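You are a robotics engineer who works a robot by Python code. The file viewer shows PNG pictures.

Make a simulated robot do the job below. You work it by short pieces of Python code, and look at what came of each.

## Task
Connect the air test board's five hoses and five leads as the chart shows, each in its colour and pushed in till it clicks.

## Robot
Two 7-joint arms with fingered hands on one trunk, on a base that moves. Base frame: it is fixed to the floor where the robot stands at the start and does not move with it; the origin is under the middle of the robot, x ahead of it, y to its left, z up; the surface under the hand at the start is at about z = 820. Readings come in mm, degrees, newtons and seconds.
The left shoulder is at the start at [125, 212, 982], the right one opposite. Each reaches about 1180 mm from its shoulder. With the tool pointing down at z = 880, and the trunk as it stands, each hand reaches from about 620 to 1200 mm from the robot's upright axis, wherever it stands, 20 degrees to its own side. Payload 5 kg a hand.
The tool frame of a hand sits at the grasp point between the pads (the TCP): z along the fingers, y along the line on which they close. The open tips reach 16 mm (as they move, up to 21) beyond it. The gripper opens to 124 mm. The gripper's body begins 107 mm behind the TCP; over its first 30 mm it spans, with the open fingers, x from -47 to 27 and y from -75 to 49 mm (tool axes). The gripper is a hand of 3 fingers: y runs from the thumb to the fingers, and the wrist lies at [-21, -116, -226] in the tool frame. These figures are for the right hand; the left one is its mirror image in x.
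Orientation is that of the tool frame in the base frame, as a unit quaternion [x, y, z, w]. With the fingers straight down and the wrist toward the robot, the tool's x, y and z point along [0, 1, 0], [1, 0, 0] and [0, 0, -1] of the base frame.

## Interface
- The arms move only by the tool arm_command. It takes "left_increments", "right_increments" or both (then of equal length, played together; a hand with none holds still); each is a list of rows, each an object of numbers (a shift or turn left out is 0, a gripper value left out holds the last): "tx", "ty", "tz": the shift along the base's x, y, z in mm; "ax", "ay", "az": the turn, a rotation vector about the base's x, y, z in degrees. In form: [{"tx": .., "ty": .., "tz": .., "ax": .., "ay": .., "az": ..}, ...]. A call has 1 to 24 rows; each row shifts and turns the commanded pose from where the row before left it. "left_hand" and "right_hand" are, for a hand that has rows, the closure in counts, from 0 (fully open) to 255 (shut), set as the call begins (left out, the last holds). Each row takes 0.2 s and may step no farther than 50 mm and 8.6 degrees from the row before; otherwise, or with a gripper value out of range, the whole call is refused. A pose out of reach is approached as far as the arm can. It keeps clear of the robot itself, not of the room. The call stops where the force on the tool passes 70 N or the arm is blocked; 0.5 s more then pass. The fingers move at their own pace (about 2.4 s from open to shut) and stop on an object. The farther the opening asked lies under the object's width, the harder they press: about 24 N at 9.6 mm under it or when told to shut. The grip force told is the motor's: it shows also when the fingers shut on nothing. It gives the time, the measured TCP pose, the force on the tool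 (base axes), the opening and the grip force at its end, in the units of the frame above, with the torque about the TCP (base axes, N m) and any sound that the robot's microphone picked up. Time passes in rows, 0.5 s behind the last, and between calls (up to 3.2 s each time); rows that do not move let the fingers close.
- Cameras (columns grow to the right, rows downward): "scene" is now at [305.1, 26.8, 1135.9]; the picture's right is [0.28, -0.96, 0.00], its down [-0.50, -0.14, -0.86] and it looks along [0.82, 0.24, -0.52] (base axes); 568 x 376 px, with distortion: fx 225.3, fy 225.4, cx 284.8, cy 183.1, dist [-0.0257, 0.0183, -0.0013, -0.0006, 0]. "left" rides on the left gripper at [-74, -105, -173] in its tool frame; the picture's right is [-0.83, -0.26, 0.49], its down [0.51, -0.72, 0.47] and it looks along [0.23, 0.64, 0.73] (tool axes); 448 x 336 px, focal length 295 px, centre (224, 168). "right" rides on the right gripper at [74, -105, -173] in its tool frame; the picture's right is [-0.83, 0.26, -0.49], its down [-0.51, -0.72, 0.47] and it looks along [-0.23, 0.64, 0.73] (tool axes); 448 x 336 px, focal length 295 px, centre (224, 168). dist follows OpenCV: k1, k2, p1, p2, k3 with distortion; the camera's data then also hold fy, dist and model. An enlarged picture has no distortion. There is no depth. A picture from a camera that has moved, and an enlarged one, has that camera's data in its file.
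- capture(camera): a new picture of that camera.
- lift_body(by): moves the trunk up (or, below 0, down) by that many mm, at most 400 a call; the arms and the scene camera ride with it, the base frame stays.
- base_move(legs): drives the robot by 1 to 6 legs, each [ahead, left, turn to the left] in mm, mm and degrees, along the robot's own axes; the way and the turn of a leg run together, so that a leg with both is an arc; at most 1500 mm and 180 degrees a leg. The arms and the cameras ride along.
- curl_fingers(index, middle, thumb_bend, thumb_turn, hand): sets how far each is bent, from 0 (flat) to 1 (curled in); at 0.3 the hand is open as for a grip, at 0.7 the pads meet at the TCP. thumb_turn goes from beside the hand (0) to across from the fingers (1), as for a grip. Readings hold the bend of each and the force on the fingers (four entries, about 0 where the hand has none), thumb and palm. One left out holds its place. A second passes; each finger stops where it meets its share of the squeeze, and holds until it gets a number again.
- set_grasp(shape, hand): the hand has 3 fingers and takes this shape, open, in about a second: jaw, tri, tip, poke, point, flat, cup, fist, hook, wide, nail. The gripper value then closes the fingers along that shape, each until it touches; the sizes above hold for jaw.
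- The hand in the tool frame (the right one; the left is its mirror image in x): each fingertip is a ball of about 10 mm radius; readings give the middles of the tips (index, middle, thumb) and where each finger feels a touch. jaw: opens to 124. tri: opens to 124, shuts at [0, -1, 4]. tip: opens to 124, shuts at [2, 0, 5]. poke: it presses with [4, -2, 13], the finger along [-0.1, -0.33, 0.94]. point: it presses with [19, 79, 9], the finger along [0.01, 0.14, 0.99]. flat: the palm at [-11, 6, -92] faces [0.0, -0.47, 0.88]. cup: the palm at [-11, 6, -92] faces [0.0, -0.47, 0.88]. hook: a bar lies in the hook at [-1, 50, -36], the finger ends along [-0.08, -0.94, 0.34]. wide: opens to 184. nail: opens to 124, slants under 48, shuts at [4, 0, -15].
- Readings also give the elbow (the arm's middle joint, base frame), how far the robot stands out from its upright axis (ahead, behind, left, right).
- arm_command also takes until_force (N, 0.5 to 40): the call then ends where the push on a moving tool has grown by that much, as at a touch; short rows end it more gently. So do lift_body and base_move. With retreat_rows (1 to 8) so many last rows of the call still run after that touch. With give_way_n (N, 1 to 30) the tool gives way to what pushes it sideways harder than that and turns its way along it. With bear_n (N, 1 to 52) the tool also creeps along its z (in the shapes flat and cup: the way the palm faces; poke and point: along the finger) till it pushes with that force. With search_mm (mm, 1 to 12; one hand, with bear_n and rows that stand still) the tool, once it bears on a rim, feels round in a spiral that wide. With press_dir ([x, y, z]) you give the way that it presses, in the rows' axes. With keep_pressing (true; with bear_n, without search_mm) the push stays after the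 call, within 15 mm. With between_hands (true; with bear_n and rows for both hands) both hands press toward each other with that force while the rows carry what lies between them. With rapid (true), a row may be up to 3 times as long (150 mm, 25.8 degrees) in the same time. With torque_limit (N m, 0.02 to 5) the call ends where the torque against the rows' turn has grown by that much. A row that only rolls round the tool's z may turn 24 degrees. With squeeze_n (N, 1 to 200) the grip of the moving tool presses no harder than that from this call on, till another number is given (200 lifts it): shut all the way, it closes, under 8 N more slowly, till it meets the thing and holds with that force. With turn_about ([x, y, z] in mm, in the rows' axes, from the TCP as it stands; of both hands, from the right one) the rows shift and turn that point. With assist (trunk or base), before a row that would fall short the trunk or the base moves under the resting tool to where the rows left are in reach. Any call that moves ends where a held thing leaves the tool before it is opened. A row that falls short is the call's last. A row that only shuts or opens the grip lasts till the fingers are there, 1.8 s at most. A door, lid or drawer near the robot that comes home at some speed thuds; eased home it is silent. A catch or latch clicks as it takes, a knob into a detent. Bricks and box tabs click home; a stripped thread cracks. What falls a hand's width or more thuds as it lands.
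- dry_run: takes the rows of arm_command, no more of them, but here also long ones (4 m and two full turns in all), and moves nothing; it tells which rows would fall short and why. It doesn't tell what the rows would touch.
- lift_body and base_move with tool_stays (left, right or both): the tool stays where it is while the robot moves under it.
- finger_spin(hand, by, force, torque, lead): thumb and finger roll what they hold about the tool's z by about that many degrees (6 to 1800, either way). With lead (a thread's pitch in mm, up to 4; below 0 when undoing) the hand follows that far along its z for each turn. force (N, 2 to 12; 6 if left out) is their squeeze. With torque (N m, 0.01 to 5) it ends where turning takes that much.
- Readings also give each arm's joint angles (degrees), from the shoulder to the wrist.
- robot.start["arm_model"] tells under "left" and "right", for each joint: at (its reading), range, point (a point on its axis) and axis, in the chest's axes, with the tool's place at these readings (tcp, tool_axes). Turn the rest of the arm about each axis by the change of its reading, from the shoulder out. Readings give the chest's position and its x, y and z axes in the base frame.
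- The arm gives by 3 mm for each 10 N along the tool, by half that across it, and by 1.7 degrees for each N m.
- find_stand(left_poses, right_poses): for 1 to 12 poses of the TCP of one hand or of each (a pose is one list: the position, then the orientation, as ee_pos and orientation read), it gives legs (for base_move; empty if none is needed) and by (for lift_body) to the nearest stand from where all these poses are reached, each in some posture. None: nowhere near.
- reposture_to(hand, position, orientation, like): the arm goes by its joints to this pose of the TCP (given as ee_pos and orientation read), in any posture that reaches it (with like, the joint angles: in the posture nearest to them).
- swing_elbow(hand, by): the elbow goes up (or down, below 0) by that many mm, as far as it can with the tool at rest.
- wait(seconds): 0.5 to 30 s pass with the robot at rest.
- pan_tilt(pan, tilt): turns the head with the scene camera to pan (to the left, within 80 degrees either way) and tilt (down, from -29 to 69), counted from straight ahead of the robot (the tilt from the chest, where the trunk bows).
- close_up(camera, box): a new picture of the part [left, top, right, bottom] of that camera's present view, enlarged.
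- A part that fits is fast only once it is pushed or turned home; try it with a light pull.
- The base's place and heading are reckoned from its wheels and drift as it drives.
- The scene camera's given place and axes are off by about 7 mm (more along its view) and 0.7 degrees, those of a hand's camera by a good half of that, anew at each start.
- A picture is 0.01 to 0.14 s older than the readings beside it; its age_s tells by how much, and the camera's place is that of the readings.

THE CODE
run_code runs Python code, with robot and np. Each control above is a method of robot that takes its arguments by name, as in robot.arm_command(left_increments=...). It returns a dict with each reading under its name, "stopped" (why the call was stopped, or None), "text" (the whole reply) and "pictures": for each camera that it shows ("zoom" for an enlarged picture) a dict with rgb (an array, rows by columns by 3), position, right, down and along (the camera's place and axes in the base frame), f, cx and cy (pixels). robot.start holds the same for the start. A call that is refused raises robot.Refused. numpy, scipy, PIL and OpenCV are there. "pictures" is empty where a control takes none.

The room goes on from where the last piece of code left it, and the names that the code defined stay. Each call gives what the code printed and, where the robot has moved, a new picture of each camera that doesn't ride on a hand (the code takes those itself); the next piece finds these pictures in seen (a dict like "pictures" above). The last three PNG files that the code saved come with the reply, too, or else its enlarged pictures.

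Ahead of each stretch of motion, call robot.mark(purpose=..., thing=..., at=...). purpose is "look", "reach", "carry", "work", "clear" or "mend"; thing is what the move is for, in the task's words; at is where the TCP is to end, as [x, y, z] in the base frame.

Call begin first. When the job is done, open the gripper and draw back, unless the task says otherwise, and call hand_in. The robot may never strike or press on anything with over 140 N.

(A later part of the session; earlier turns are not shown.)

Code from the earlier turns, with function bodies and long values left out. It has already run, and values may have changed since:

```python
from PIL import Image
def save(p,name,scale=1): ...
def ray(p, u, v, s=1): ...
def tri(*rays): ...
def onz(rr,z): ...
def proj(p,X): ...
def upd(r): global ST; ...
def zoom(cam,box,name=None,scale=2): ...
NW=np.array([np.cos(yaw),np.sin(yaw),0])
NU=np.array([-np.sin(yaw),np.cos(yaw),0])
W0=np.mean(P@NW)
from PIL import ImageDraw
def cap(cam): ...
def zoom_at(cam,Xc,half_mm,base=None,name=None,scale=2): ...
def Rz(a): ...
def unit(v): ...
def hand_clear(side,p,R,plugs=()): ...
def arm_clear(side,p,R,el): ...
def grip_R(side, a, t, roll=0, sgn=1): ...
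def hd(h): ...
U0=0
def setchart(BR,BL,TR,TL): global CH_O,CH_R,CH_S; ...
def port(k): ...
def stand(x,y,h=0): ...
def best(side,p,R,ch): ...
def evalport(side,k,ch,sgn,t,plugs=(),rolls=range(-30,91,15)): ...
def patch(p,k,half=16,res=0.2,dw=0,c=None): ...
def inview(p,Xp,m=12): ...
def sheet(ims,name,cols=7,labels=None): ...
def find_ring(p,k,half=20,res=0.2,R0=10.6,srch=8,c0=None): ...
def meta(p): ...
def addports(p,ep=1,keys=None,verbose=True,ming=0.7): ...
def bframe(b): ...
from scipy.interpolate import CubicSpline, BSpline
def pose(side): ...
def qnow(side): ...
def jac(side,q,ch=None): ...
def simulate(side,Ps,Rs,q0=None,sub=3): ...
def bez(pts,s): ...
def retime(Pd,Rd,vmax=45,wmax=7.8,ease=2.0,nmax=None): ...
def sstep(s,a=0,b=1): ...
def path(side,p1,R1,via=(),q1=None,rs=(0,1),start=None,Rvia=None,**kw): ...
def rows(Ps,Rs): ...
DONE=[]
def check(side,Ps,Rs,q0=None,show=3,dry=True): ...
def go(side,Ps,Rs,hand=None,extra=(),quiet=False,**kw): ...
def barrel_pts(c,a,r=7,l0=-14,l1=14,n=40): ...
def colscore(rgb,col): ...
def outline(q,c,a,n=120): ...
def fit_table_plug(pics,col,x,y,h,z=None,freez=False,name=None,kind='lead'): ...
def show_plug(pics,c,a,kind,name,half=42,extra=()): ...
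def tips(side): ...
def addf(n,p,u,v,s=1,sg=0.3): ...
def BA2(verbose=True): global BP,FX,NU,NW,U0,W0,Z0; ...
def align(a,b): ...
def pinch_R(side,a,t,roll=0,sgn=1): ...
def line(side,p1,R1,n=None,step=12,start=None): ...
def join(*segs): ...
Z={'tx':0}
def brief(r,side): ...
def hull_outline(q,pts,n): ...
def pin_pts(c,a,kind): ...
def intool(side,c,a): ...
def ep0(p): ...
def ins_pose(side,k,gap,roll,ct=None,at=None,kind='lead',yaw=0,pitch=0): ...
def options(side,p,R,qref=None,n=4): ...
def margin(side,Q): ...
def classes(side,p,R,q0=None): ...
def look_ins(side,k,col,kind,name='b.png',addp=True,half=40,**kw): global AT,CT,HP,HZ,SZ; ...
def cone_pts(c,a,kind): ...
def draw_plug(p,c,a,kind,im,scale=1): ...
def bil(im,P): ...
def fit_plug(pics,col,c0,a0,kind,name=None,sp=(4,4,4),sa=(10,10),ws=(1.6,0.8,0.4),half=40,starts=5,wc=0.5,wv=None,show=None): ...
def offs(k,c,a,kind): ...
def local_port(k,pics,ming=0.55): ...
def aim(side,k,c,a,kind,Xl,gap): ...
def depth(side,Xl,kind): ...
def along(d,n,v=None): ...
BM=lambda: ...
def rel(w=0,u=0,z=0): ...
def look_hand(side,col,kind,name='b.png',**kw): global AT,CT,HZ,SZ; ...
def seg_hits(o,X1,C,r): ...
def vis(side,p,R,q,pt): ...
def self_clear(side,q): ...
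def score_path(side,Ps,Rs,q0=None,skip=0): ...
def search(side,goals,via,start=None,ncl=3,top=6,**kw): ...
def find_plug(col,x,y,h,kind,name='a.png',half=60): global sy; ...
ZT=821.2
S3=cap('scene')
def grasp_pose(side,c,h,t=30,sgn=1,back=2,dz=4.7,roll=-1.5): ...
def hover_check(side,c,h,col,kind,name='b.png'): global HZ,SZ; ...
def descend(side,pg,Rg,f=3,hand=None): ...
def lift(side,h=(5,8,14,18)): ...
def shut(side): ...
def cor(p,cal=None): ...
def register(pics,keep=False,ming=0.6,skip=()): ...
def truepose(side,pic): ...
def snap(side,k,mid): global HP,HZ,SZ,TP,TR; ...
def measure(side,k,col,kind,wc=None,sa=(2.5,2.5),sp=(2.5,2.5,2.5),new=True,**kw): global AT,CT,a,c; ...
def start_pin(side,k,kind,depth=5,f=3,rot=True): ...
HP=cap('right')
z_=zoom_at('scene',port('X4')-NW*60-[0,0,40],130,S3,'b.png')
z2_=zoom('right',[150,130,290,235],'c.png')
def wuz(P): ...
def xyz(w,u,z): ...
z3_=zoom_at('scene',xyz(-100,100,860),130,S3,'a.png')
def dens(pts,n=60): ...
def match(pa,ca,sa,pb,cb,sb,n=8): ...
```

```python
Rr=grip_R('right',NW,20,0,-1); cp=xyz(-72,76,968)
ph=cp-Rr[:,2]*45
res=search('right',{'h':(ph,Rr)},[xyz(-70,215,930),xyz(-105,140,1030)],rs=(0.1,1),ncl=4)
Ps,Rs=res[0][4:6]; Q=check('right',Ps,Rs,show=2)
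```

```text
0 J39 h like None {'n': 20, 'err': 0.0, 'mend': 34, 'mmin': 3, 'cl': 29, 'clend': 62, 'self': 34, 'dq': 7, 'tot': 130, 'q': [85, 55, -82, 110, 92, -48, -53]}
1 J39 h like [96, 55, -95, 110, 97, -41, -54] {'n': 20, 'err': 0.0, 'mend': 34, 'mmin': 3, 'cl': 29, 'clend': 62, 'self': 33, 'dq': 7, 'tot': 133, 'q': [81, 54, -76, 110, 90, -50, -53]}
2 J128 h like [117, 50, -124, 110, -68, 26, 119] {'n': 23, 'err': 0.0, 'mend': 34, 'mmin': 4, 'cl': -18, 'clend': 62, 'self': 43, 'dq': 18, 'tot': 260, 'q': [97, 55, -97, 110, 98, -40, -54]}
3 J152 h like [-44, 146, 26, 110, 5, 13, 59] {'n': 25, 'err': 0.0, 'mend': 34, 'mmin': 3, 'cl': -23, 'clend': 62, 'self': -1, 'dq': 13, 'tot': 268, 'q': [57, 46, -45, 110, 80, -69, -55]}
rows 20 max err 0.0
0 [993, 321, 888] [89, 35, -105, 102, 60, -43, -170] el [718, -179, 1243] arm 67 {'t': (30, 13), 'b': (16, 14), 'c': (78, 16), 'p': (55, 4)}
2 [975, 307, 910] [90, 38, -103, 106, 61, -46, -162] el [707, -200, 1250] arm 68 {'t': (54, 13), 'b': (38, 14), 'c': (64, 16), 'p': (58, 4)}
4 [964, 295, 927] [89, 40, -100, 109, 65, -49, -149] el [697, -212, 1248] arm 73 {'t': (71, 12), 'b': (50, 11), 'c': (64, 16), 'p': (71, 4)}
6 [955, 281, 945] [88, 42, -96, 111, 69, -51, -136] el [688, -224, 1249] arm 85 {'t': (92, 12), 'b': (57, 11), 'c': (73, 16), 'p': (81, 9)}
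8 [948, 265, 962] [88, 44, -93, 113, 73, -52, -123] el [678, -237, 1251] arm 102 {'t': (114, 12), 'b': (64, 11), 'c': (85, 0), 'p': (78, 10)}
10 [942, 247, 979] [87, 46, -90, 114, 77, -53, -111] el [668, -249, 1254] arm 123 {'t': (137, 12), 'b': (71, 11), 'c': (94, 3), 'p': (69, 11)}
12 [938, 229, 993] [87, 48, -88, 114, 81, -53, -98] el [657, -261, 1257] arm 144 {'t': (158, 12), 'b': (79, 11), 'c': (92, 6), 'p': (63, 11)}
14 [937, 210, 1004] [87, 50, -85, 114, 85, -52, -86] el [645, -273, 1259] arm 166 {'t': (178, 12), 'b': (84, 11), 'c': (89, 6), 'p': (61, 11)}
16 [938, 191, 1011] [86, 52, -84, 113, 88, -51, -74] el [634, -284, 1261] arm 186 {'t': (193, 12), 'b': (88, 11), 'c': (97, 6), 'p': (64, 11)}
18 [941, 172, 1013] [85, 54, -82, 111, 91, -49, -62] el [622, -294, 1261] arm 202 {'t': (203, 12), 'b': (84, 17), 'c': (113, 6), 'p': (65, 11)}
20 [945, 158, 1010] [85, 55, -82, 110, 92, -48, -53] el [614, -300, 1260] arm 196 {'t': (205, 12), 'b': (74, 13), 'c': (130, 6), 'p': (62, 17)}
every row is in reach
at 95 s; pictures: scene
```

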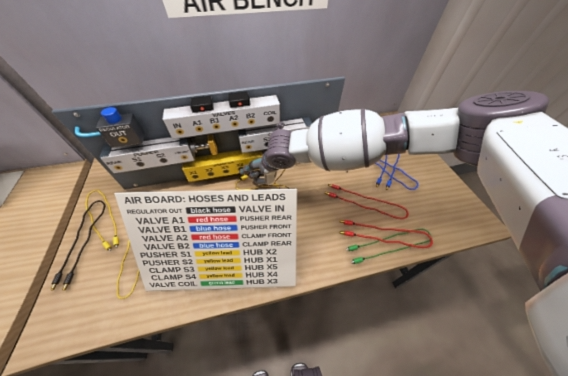

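```python
robot.mark(purpose='mend',thing='yellow lead, cable',at=list(ph.round()))
r=go('right',Ps,Rs,hand=175)
HP=cap('right'); z_=zoom_at('scene',xyz(-70,140,900),150,S3); 
def overlay(p,pts,name,scale=2,col=(0,255,255)):
    im=Image.fromarray(p['rgb']).resize((p['rgb'].shape[1]*scale,p['rgb'].shape[0]*scale),Image.LANCZOS); d=ImageDraw.Draw(im)
    for i,(u,v) in enumerate((proj(cor(p),np.array(pts))+.5)*scale-.5): d.ellipse([u-3,v-3,u+3,v+3],outline=col); d.text((u+4,v),str(i),fill=col)
    im.save(name)
pts=[xyz(-35,68,982),cp,xyz(-94,98,944),xyz(-97,117,913),xyz(-87,127,890)]
overlay(HP,pts,'a.png'); overlay(z_,pts,'b.png')
```

```text
t 99.6 stop:  []
 p [945.9, 158.6, 1011.2] F [0.3, 0.4, 0.7] M [0.0, -0.01, 0.01] open 39.0 grip 0.1
 q [84.6, 54.7, -81.2, 109.7, 91.8, -48.0, -53.1] el [612.6, -300.3, 1255.8] tips [[1.0, 28.6, 5.2], [-13.0, -3.8, -57.4], [0.1, -30.7, 3.3]] ff [0.0, 0.1, 0.0, 0.1, 0.1, 0.0] touch None
at 100 s; pictures: scene, a.png, b.png
```

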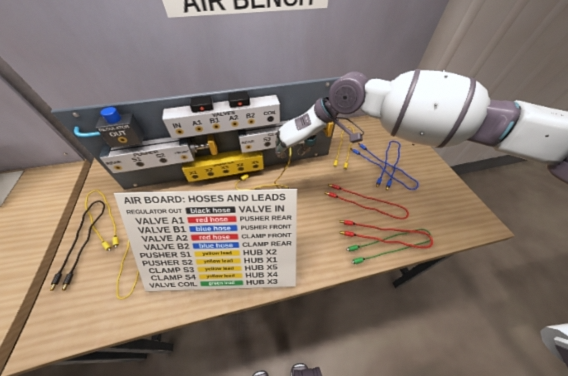

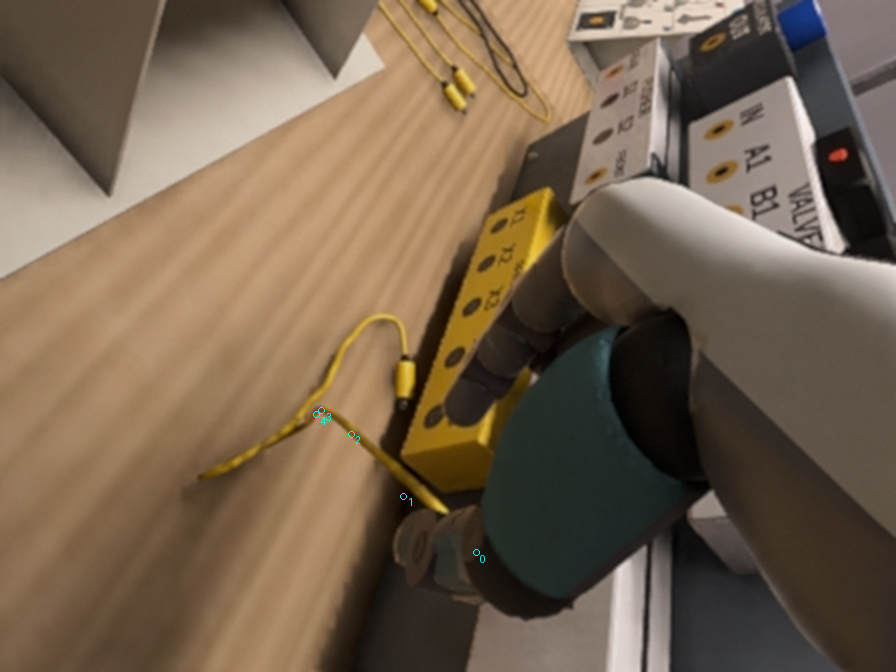

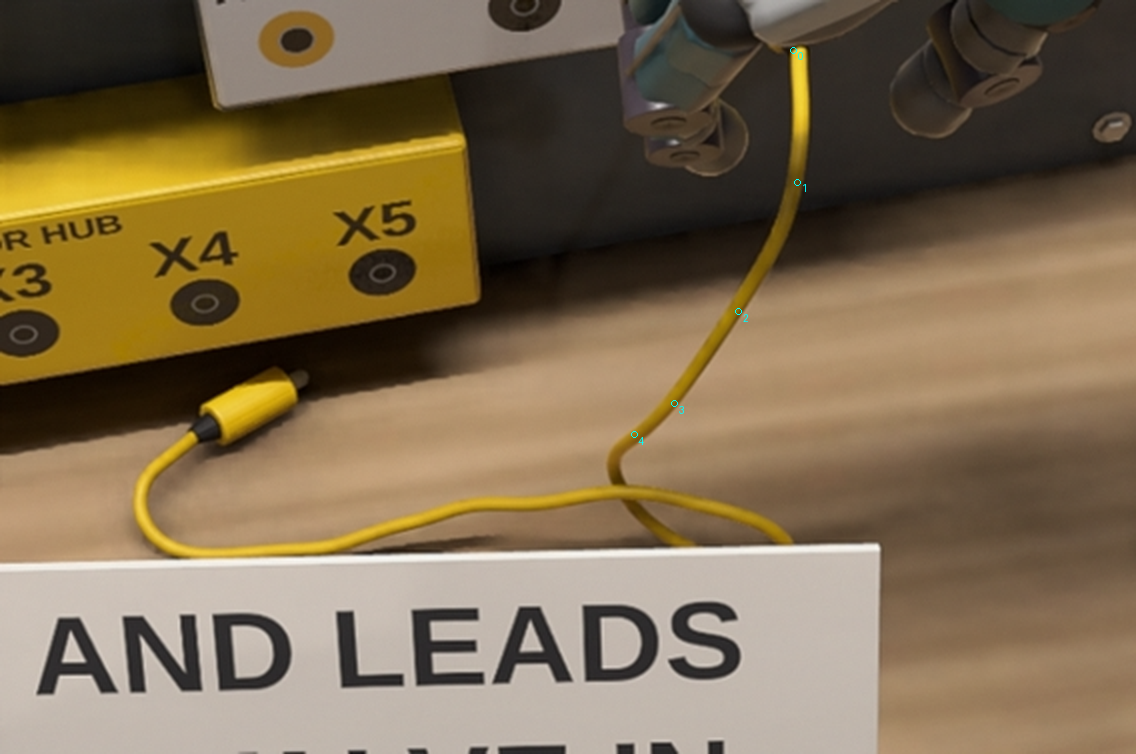

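```python
match(HP,[(440,510),(410,481),(380,456),(351,434),(325,411)],2,z_,[(800,60),(801,140),(790,205),(765,265),(738,312),(675,402),(635,435)],2,7)
match(HP,[(300,415),(260,447),(225,465),(202,476)],2,z_,[(480,505),(560,499),(625,492),(700,506),(760,521),(790,541)],2,4)
cpl,hpl=fit_table_plug([z_],'yellow',*xyz(3,235,828)[:2],-55); print(wuz(cpl))
```

```text
[440. 510.] [-63.  73. 982.] 0.1 17
[422. 492.] [-73.  76. 980.] 0.2 26
[403. 475.] [-81.  80. 974.] 0.1 37
[384. 459.] [-88.  85. 966.] 0.1 49
[364. 444.] [-92.  92. 954.] 0.1 63
[344. 428.] [-95. 102. 937.] 0.1 81
[325. 411.] [-98. 115. 918.] 0.0 101
[300. 415.] [-80. 140. 856.] 0.0 41
[271. 440.] [-89. 115. 858.] 0.0 74
[237. 459.] [-102.   94.  859.] 0.1 103
[202. 476.] [-107.   83.  848.] 2.4 119
plug [1020.49  324.81  828.2 ] heading -54.7 score 0.28
[  2.63 235.02 828.2 ]
at 100 s; pictures: none, as the robot has not moved
```

```python
pc=xyz(-67,77,958)
robot.mark(purpose='mend',thing='yellow lead, cable',at=list(pc.round()))
Ps,Rs=line('right',pc,Rr,4); r=go('right',Ps,Rs,quiet=True)
r=upd(robot.arm_command(right_increments=[Z],right_hand=249)); brief(r,'right')
HP=cap('right'); HZ=zoom_at('right',pc,60,HP,'a.png'); SZ=zoom_at('scene',pc,70,S3,'b.png')
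Rf=Rz(np.radians(25))@Rr; F_=xyz(-345,-50,890)
Ps,Rs=path('right',F_,Rf,via=[xyz(-130,10,940),xyz(-240,-40,905)],vmax=22); Q=check('right',Ps,Rs,show=4)
```

```text
t 102.9 stop:  []
 p [964.1, 159.5, 956.7] F [0.1, 0.3, 1.4] M [0.01, -0.03, 0.0] open 4.6 grip 0.0
 q [81.1, 52.0, -82.7, 104.3, 91.4, -44.9, -57.6] el [622.5, -287.3, 1236.2] tips [[3.1, 8.6, 4.8], [-13.0, -3.8, -57.4], [-0.3, -11.0, 2.4]] ff [0.1, 0.1, 0.0, 0.0, 0.0, 0.0] touch None
rows 16 max err 0.0
0 [964, 160, 957] [81, 52, -83, 104, 91, -45, -58] el [623, -286, 1236] arm 168 {'t': (152, 12), 'b': (55, 13), 'c': (149, 4), 'p': (15, 17)}
4 [915, 110, 942] [78, 59, -82, 108, 98, -46, -70] el [574, -324, 1240] arm 209 {'t': (137, 12), 'b': (110, 17), 'c': (126, 6), 'p': (67, 13)}
8 [845, 62, 921] [74, 67, -82, 114, 104, -46, -83] el [514, -359, 1250] arm 245 {'t': (116, 12), 'b': (186, 17), 'c': (109, 8), 'p': (149, 13)}
12 [768, 28, 902] [70, 75, -83, 119, 108, -46, -95] el [457, -384, 1268] arm 272 {'t': (98, 12), 'b': (268, 17), 'c': (113, 7), 'p': (240, 13)}
16 [700, 9, 890] [66, 81, -85, 124, 109, -46, -103] el [414, -398, 1288] arm 263 {'t': (85, 12), 'b': (326, 16), 'c': (130, 7), 'p': (312, 17)}
every row is in reach
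at 103 s; pictures: scene, a.png, b.png
```

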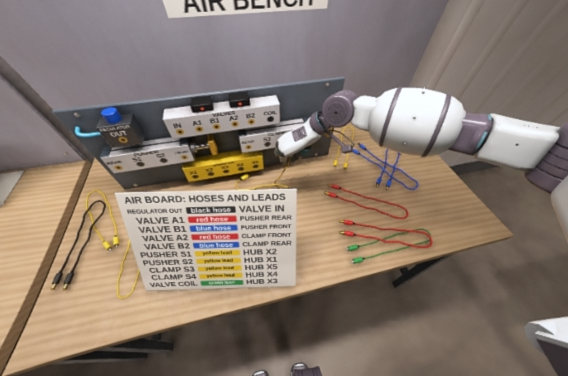

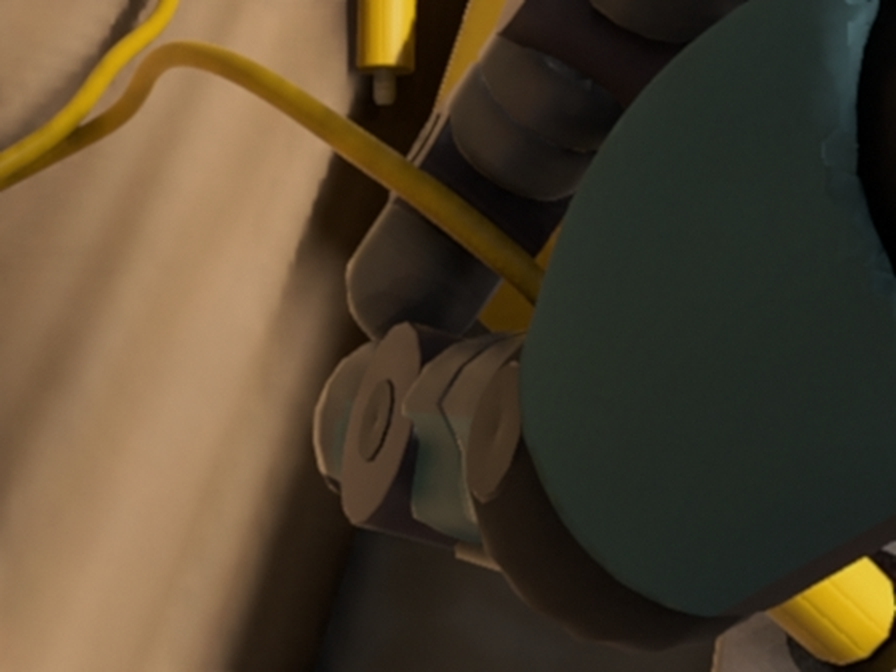

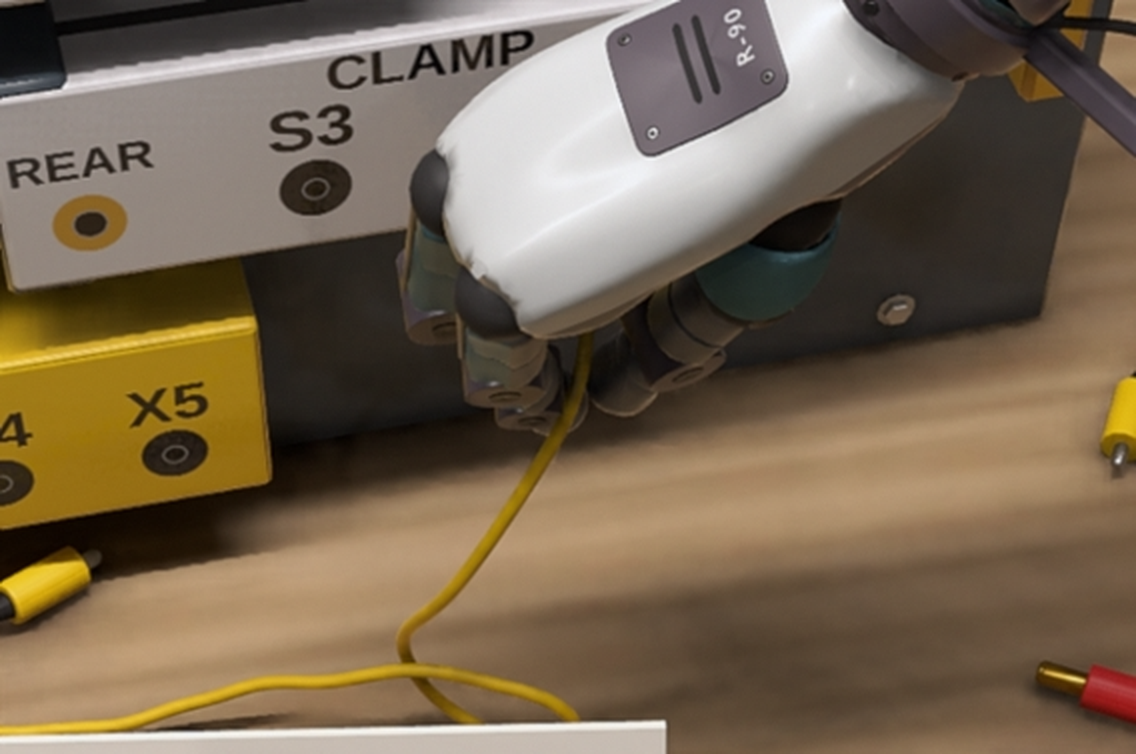

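```python
robot.mark(purpose='mend',thing='yellow lead, drawing the plug out',at=list(F_.round()))
r=go('right',Ps[:11],Rs[:11]); HP=cap('right'); save(HP,'a.png',2); z_=zoom_at('scene',xyz(-120,110,860),200,S3,'b.png')
```

```text
t 105.5 stop:  []
 p [809.0, 44.4, 910.9] F [0.2, 0.3, 0.6] M [0.02, -0.02, -0.01] open 3.7 grip 0.0
 q [70.3, 71.0, -80.7, 116.6, 105.5, -47.0, -88.9] el [482.7, -372.5, 1254.1] tips [[3.7, 12.2, 4.8], [-13.0, -3.8, -57.4], [0.0, -14.1, 4.6]] ff [0.1, 0.1, 0.1, 0.1, 0.0, 0.0] touch None
at 106 s; pictures: scene, a.png, b.png
```

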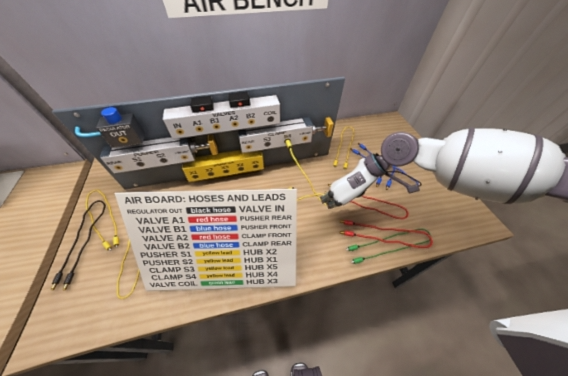

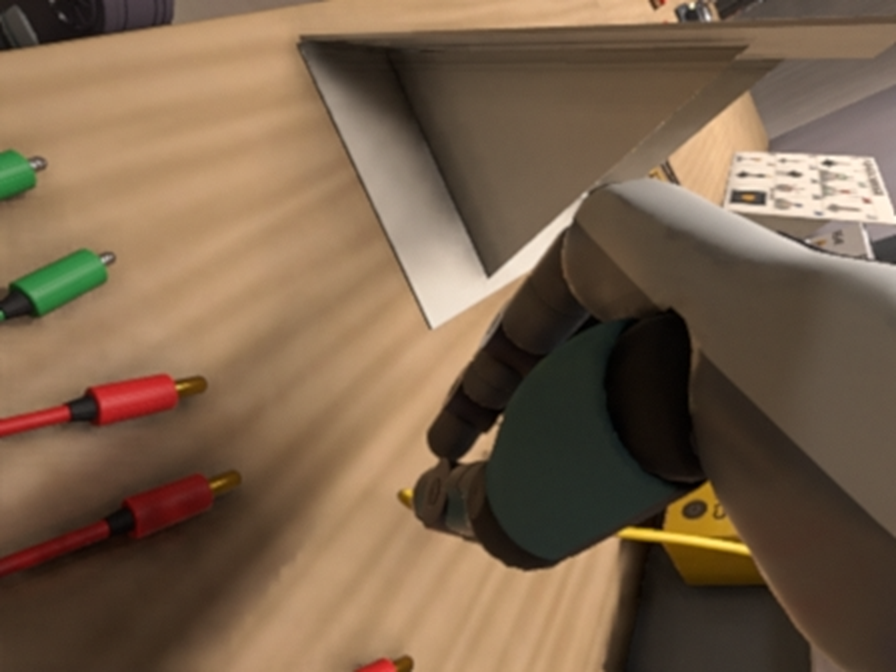

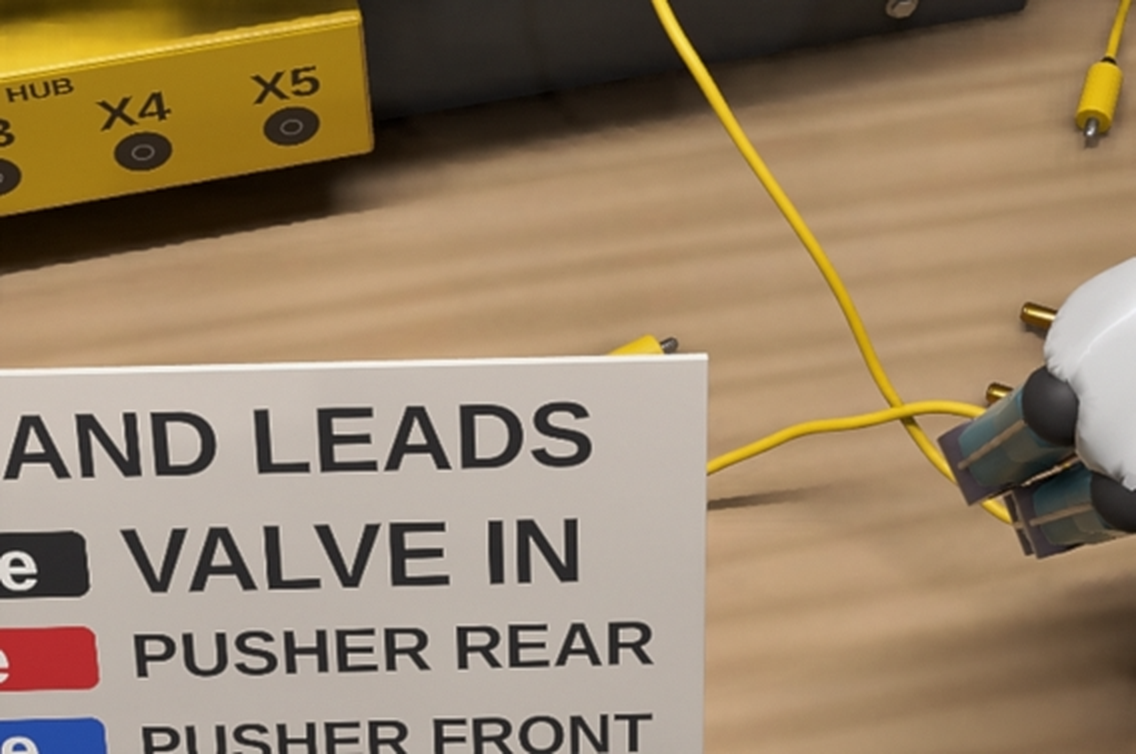

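```python
tip=onz(ray(cor(z_),677,343,2),828.2); print(tip,wuz(tip))
SZ=zoom_at('scene',pose('right')[0],90,S3,'a.png'); HZ=zoom('right',[170,180,280,290],'b.png')
c0=tip-hd(-52)*23
for dw,du in ((0,0),(-40,-20),(-70,-60),(-40,-90),(-100,-90),(-130,-60)):
    cc=c0+BM()@[dw,du,0]
    for h in (-55,-20):
      for sgn in (1,-1):
        out=[]
        for t in (0,35):
            pg,Rg=grasp_pose('right',cc,h,t,sgn,roll=0); hc=hand_clear('right',pg,Rg,DONE); o=classes('right',pg,Rg)
            out.append((min(hc['board'][0],hc['chart'][0],hc['plugs'][0]),None if not o else (o[0].round().astype(int).tolist(),round(self_clear('right',o[0])))))
        print(cc[:2].round(),h,sgn,out)
```

```text
[943.31 144.11 828.2 ] [-90.64  62.07 828.2 ]
[929. 162.] -55 1 [(-52, ([93, 20, -111, 73, 103, -100, -157], 52)), (8, ([98, 6, -129, 76, 96, -100, -129], 28))]
[929. 162.] -55 -1 [(39, ([62, 50, -76, 110, 36, -48, 38], 79)), (-23, ([62, 42, -85, 115, 0, -74, 42], 81))]
[929. 162.] -20 1 [(-18, ([100, 16, -123, 84, -88, 95, 2], 69)), (42, ([100, 11, -131, 95, 70, -97, -141], 41))]
[929. 162.] -20 -1 [(37, ([72, 50, -84, 100, 82, -38, -23], 54)), (55, ([56, 52, -76, 115, 15, -38, 5], 68))]
[891. 139.] -55 1 [(-15, ([95, 24, -115, 82, 104, -96, -154], 51)), (45, ([99, 10, -130, 84, 96, -98, -125], 21))]
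[891. 139.] -55 -1 [(34, ([62, 55, -79, 115, 34, -46, 41], 80)), (-34, ([59, 46, -84, 120, -3, -75, 42], 81))]
[891. 139.] -20 1 [(2, ([101, 20, -125, 92, -89, 94, 6], 66)), (12, ([100, 14, -132, 102, 69, -98, -137], 37))]
[891. 139.] -20 -1 [(69, ([69, 55, -82, 105, 79, -38, -22], 54)), (70, ([55, 57, -78, 119, 11, -37, 10], 70))]
[865.  96.] -55 1 [(15, ([94, 30, -113, 88, 101, -97, -153], 50)), (51, ([100, 15, -131, 91, 94, -97, -122], 18))]
[865.  96.] -55 -1 [(66, ([61, 61, -79, 118, 34, -43, 41], 80)), (0, ([58, 52, -85, 124, -4, -73, 44], 82))]
[865.  96.] -20 1 [(9, ([102, 26, -126, 98, -92, 93, 7], 66)), (-7, ([99, 20, -132, 108, 64, -100, -136], 35))]
[865.  96.] -20 -1 [(95, ([69, 60, -84, 108, 83, -35, -26], 54)), (111, ([52, 63, -77, 122, 9, -34, 10], 71))]
[897.  69.] -55 1 [(-15, ([92, 31, -109, 83, 97, -101, -158], 53)), (22, ([100, 17, -131, 87, 92, -97, -127], 26))]
[897.  69.] -55 -1 [(83, ([62, 61, -78, 113, 40, -40, 34], 77)), (36, ([57, 54, -82, 121, -2, -68, 41], 81))]
[897.  69.] -20 1 [(2, ([100, 28, -123, 94, -95, 95, 2], 69)), (24, ([98, 25, -129, 105, 60, -100, -142], 40))]
[897.  69.] -20 -1 [(81, ([70, 60, -84, 103, 91, -36, -35], 51)), (111, ([53, 63, -75, 118, 16, -30, 4], 69))]
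[838.  64.] -55 1 [(34, ([94, 35, -114, 94, 99, -96, -152], 49)), (67, ([99, 20, -130, 97, 90, -98, -120], 14))]
[838.  64.] -55 -1 [(100, ([60, 66, -80, 121, 33, -40, 41], 80)), (34, ([57, 57, -87, 127, -7, -71, 46], 84))]
[838.  64.] -20 1 [(24, ([101, 31, -125, 103, -95, 94, 8], 65)), (-28, ([99, 24, -133, 113, 62, -100, -134], 34))]
[838.  64.] -20 -1 [(127, ([64, 65, -80, 111, 84, -35, -30], 53)), (122, ([49, 68, -76, 124, 7, -31, 12], 72))]
[805.  91.] -55 1 [(56, ([94, 34, -114, 98, 100, -95, -147], 45)), (37, ([99, 18, -130, 100, 92, -97, -115], 6))]
[805.  91.] -55 -1 [(80, ([59, 66, -82, 125, 27, -43, 48], 83)), (29, ([53, 55, -86, 130, -9, -77, 45], 83))]
[805.  91.] -20 1 [(26, ([96, 32, -119, 107, 82, -99, -167], 60)), (-58, ([6, -10, -17, 115, 116, 103, -58], 90))]
[805.  91.] -20 -1 [(120, ([62, 65, -81, 116, 76, -35, -21], 56)), (83, ([49, 67, -79, 128, 0, -35, 17], 73))]
at 106 s; pictures: a.png, b.png
```

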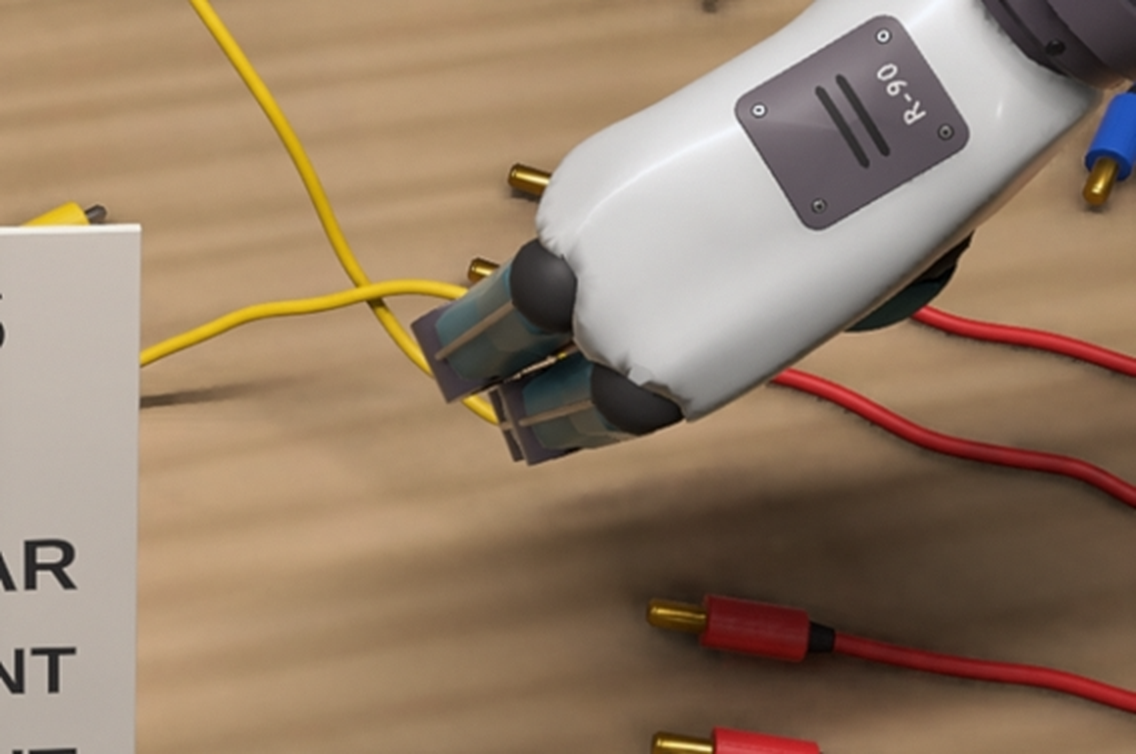

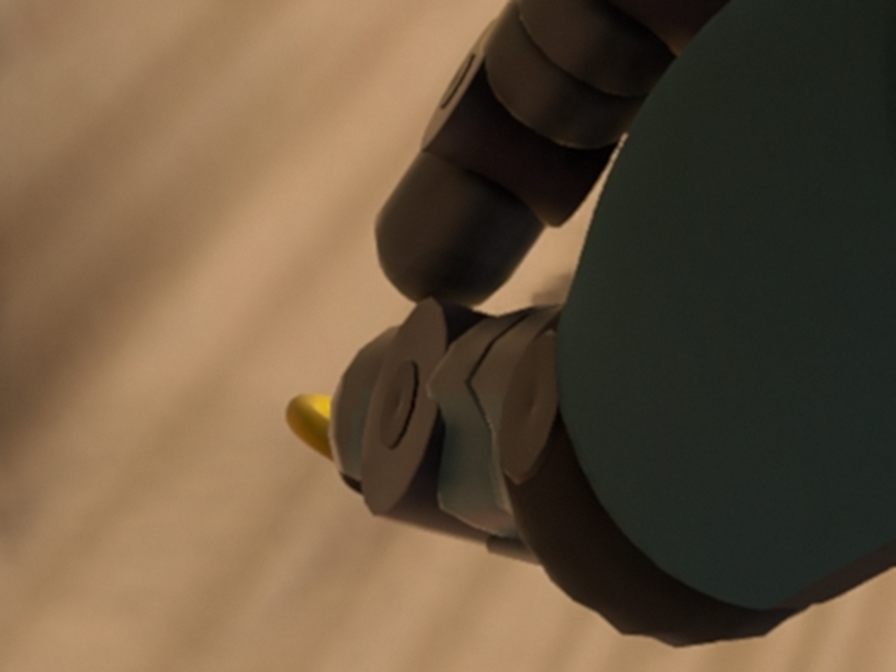

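```python
zs_=zoom_at('scene',xyz(-100,40,920),130,S3,'a.png'); LP=cap('left'); save(LP,'b.png',2); print(proj(cor(LP),c0))
hz_=zoom('right',[290,220,420,318],'c.png')
for uv in ((655,0),(760,170),(845,300),(900,410),(950,475),(1010,520)):
    rr=ray(cor(z_),*uv,2); print(uv,[wuz(onz(rr,z)).round().tolist() for z in (980,930,880,830)])
match(HP,[(622,534),(690,540),(748,551)],2,z_,[(655,0),(700,75),(760,170),(845,300),(900,410),(950,475)],2,4)
```

```text
[[714.86  52.78]]
(655, 0) [[-62.0, 68.0, 980.0], [-13.0, 54.0, 930.0], [37.0, 39.0, 880.0], [86.0, 24.0, 830.0]]
(760, 170) [[-141.0, 56.0, 980.0], [-100.0, 40.0, 930.0], [-58.0, 24.0, 880.0], [-16.0, 8.0, 830.0]]
(845, 300) [[-196.0, 46.0, 980.0], [-160.0, 29.0, 930.0], [-123.0, 12.0, 880.0], [-87.0, -5.0, 830.0]]
(900, 410) [[-238.0, 43.0, 980.0], [-205.0, 26.0, 930.0], [-173.0, 8.0, 880.0], [-140.0, -9.0, 830.0]]
(950, 475) [[-262.0, 37.0, 980.0], [-232.0, 19.0, 930.0], [-202.0, 1.0, 880.0], [-172.0, -17.0, 830.0]]
(1010, 520) [[-280.0, 25.0, 980.0], [-252.0, 7.0, 930.0], [-223.0, -12.0, 880.0], [-195.0, -31.0, 830.0]]
[622. 534.] [-138.   29.  923.] 0.0 66
[664. 537.] [-125.   38.  937.] 0.0 53
[706. 543.] [-110.   48.  950.] 0.0 39
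[748. 551.] [-95.  56. 963.] 0.2 25
at 106 s; pictures: a.png, b.png, c.png
```

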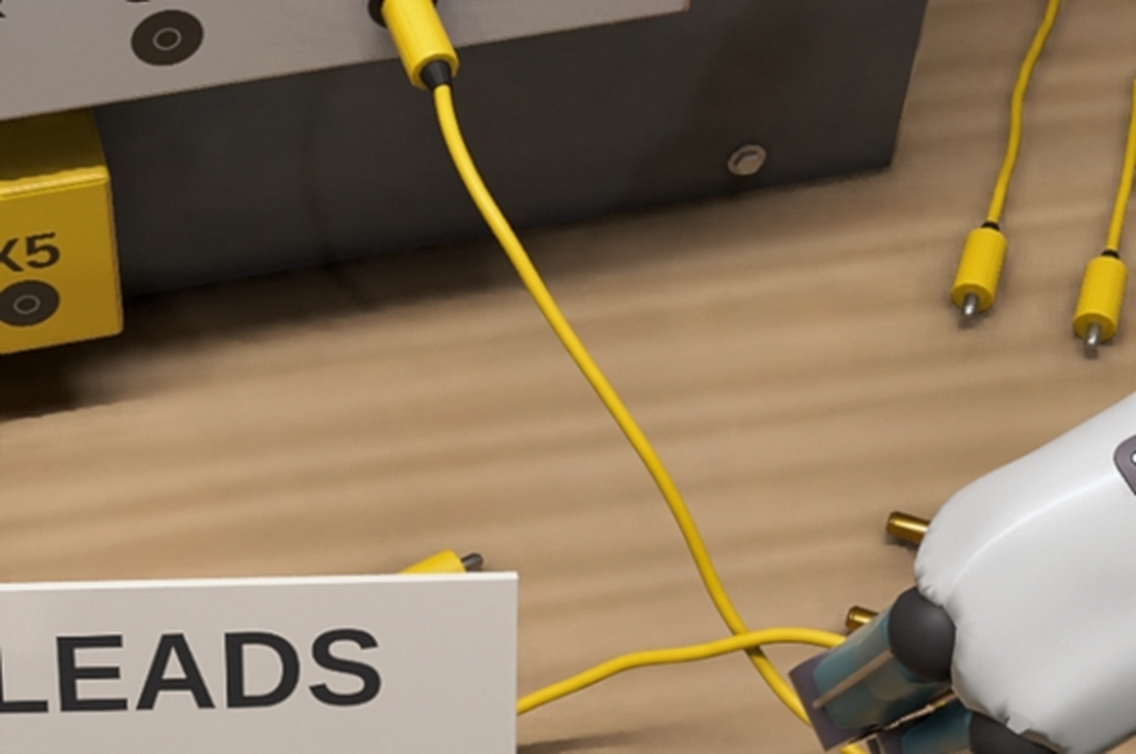

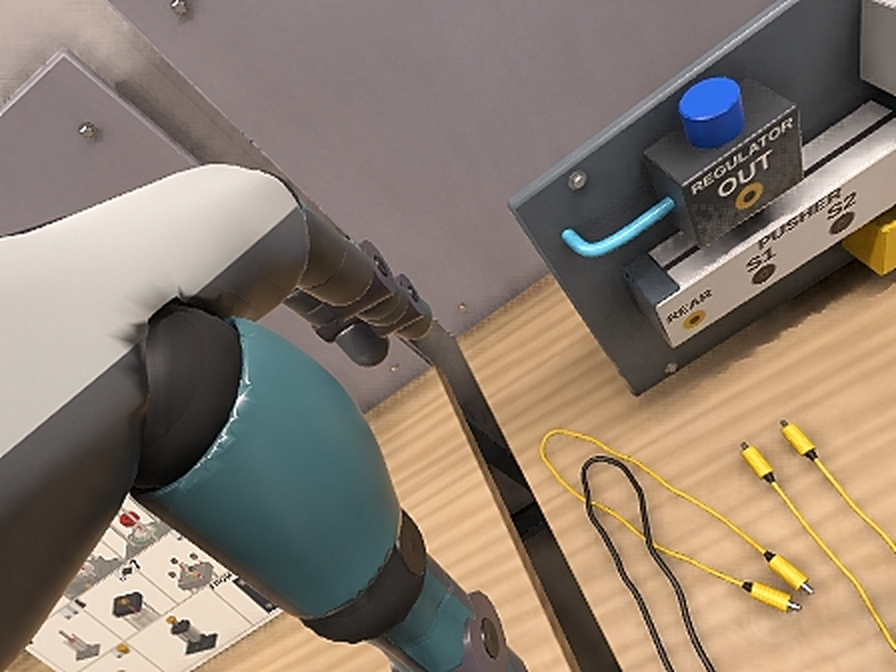

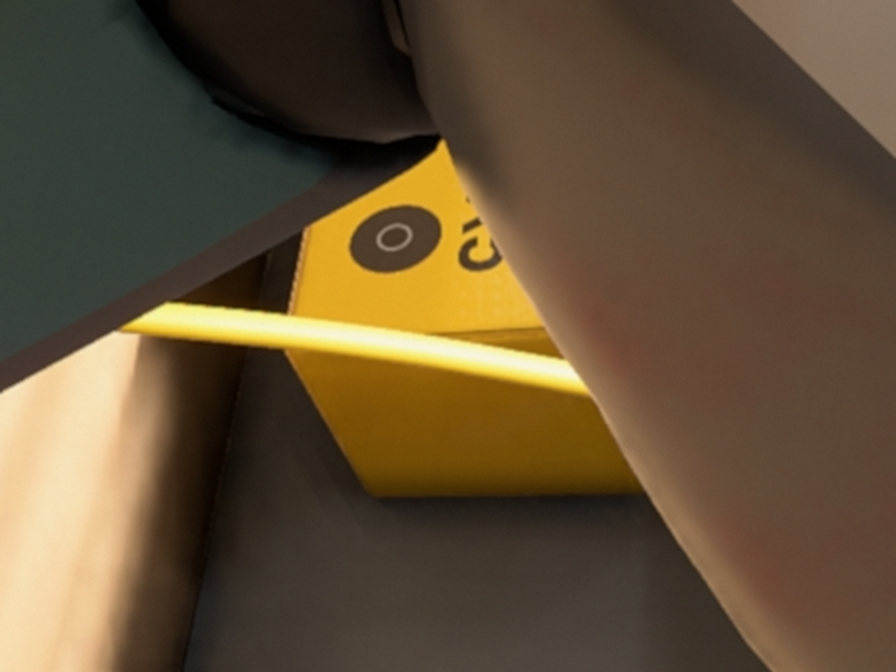

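```python
cb=c0.copy(); hb=-55
pg,Rg=grasp_pose('right',cb,hb,0,-1,dz=3.5,roll=0)
robot.mark(purpose='reach',thing='yellow lead, other plug',at=list(pg.round()))
Ps,Rs=path('right',pg+[0,0,32],Rg,via=[xyz(-215,10,965),xyz(-125,105,985),pg+NU*12+[0,0,80]],wmax=8,ease=2,vmax=30); Q=check('right',Ps,Rs,show=2)
r=go('right',Ps,Rs,hand=165)
HP=cap('right'); save(HP,'a.png',2); HZ=zoom_at('right',cb,60,HP,'b.png')
```

```text
rows 13 max err 0.0
0 [809, 44, 911] [70, 71, -81, 117, 106, -47, -89] el [485, -372, 1255] arm 259 {'t': (106, 12), 'b': (224, 17), 'c': (111, 7), 'p': (193, 13)}
2 [820, 66, 937] [73, 70, -80, 118, 102, -45, -76] el [495, -369, 1257] arm 246 {'t': (133, 11), 'b': (208, 17), 'c': (87, 8), 'p': (168, 13)}
4 [847, 107, 962] [76, 66, -81, 120, 92, -42, -52] el [526, -354, 1254] arm 218 {'t': (158, 11), 'b': (170, 13), 'c': (70, 8), 'p': (126, 13)}
6 [880, 145, 966] [77, 61, -81, 119, 77, -41, -25] el [562, -331, 1240] arm 185 {'t': (161, 11), 'b': (122, 13), 'c': (82, 4), 'p': (84, 13)}
8 [906, 168, 951] [75, 56, -80, 117, 63, -43, -2] el [585, -310, 1218] arm 154 {'t': (146, 11), 'b': (84, 13), 'c': (62, 14), 'p': (53, 13)}
10 [922, 172, 920] [70, 53, -77, 115, 51, -46, 18] el [590, -294, 1189] arm 128 {'t': (116, 11), 'b': (56, 7), 'c': (26, 14), 'p': (28, 7)}
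12 [928, 165, 878] [65, 51, -75, 113, 41, -50, 34] el [584, -283, 1157] arm 109 {'t': (75, 11), 'b': (44, 7), 'c': (28, 14), 'p': (11, 7)}
13 [929, 163, 868] [64, 51, -75, 112, 39, -50, 37] el [581, -281, 1150] arm 107 {'t': (65, 11), 'b': (44, 7), 'c': (33, 14), 'p': (18, 7)}
every row is in reach
t 108.7 stop:  []
 p [928.4, 164.2, 868.7] F [-0.3, 1.2, 0.1] M [-0.06, -0.02, 0.02] open 40.7 grip 0.2
 q [64.6, 51.0, -75.7, 112.1, 39.1, -50.2, 37.8] el [586.7, -279.7, 1154.6] tips [[0.9, 31.2, 5.2], [-13.3, -4.2, -56.2], [0.1, -32.2, 4.1]] ff [0.1, 0.0, 0.0, 0.1, 0.0, 0.0] touch None
at 109 s; pictures: scene, a.png, b.png
```

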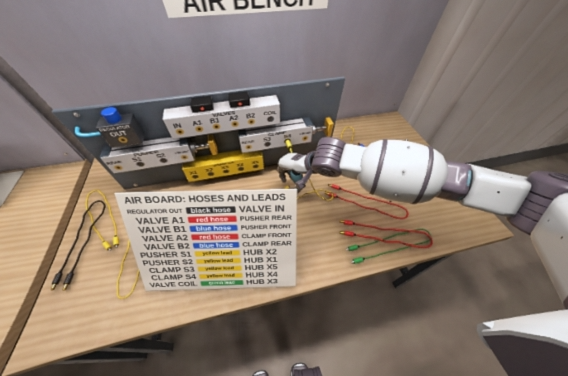

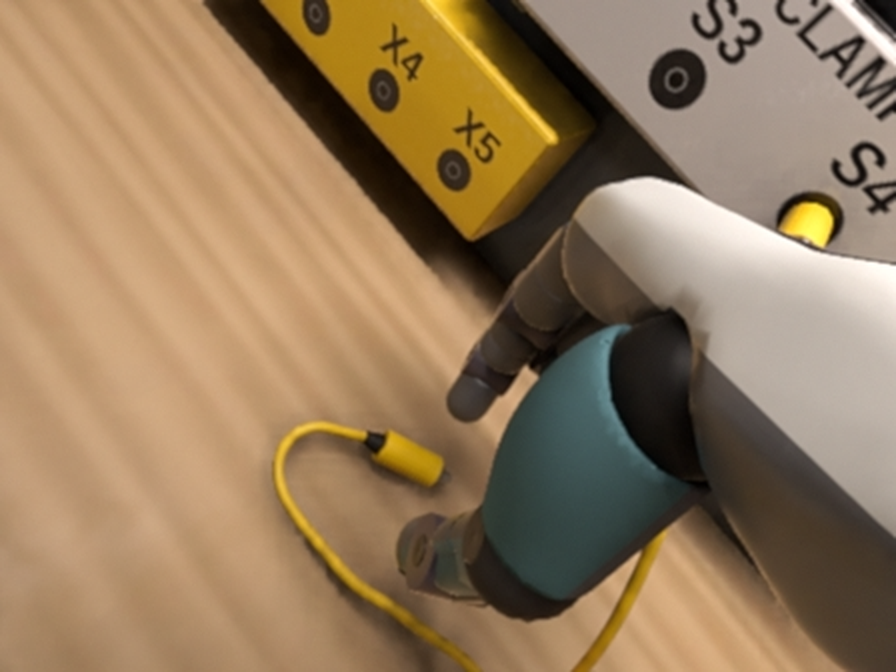

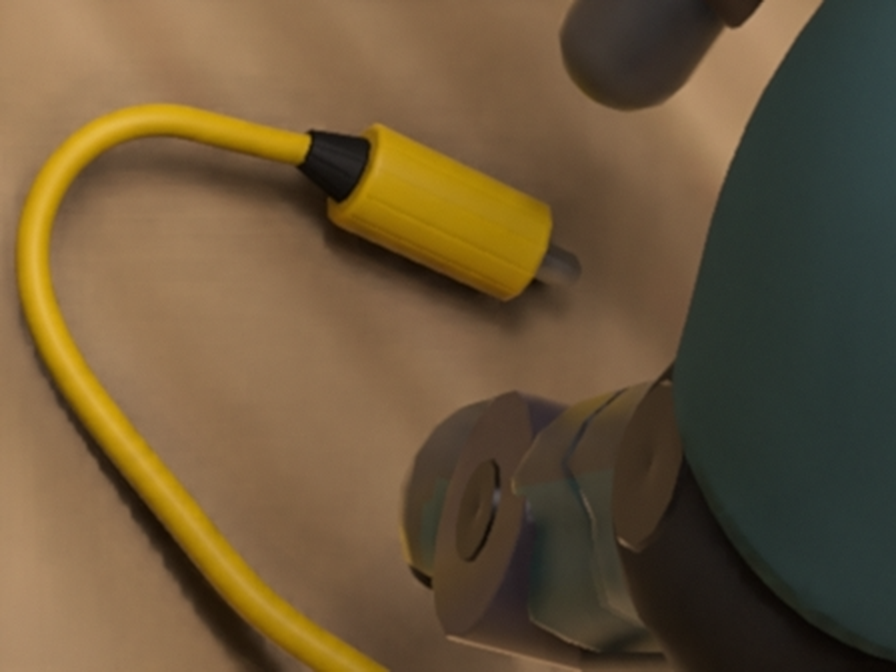

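```python
register([HP,HZ],keep=True); TP,TR=truepose('right',HZ); print(TP-pose('right')[0])
g0=onz(ray(cor(HZ),445,213,2),ZT+7)
cb,hb=fit_table_plug([HZ],'yellow',g0[0],g0[1],-58,name='a.png'); print(wuz(cb))
pg,Rg=grasp_pose('right',cb,hb,0,-1,dz=3.5,roll=0.5,back=1); print(hand_clear('right',pg,Rg,DONE))
def descend(side,pg,Rg,f=3,hand=210,start=None):
    s0=line(side,pg+[0,0,16],Rg,3,start=start); s1=line(side,pg+[0,0,4],Rg,3,start=(s0[0][-1],Rg)); s3=line(side,pg-[0,0,5],Rg,7,start=(s1[0][-1],Rg))
    r=go(side,*join(s0,s1,s3),until_force=f,hand=hand); T=tips(side); print(' tips z',T[0][2].round(1),T[2][2].round(1),'vs plan',(pose(side)[0]-pg).round(1)); return r
r=descend('right',pg,Rg,start=(TP,TR)); r=shut('right')
HP=cap('right'); HZ=zoom_at('right',cb,45,HP); register([HP,HZ]); TP,TR=truepose('right',HZ)
c,a=fit_plug([HZ],'yellow',cb,hd(hb),'lead','b.png',sp=(3,3,0.5),sa=(8,1)); CT,AT=TR.T@(c-TP),TR.T@a; print(CT,AT)
```

```text
reg right ['S3'] [ 0.22 -0.93 -0.47  0.06  0.02 -0.01] rms 0.15
[0.3  0.68 1.04]
plug [940.7  176.99 828.2 ] heading -55.4 score 0.46
[-90.26  95.05 828.2 ]
{'table': (34, 11), 'board': (49, 7), 'chart': (58, 14), 'plugs': (32, 5)}
t 112.4 stop: stopped in row 10 (right hand): the force on the tool changed by as much as was asked; the commanded pose now lies on the row's line, as far along as the tool g []
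 p [940.1, 174.8, 837.4] F [0.3, 0.2, 0.8] M [-0.01, 0.0, -0.01] open 22.1 grip 0.0
 q [63.9, 48.2, -76.9, 108.2, 36.7, -48.5, 38.7] el [593.6, -265.7, 1139.9] tips [[1.6, 21.2, 5.3], [-13.3, -4.2, -56.2], [0.1, -22.8, 4.4]] ff [0.1, 0.0, 0.1, 0.0, 0.5, 0.1] touch [None, None, [5.4, -26.1, 17.5]]
 tips z 833.0 832.1 vs plan [-0.6 -1.8  1.2]
t 113.9 stop:  []
 p [940.3, 174.8, 837.6] F [1.2, -0.2, 0.0] M [0.02, -0.01, -0.02] open 7.8 grip 9.6
 q [63.8, 48.2, -76.9, 108.2, 36.6, -48.4, 38.7] el [593.6, -265.7, 1139.9] tips [[3.5, 13.1, 5.3], [-13.1, -3.9, -63.6], [0.4, -12.5, 3.3]] ff [15.3, 0.0, 0.0, 0.1, 13.8, 0.0] touch [[0.9, 8.0, 6.4], None, [1.4, -7.1, 7.0]]
reg right ['S3', 'X4', 'X5'] [ 0.15 -0.11 -0.04 -0.01  0.03 -0.03] rms 0.22
fit shift [-4.35 -1.78 -0.07  2.26  0.19] score 0.34 2nd [-0.01 -0.03  0.07  0.03  0.05]
[ 6.05 -1.07  9.67] [-0.99  0.1  -0.  ]
at 114 s; pictures: scene, a.png, b.png
```

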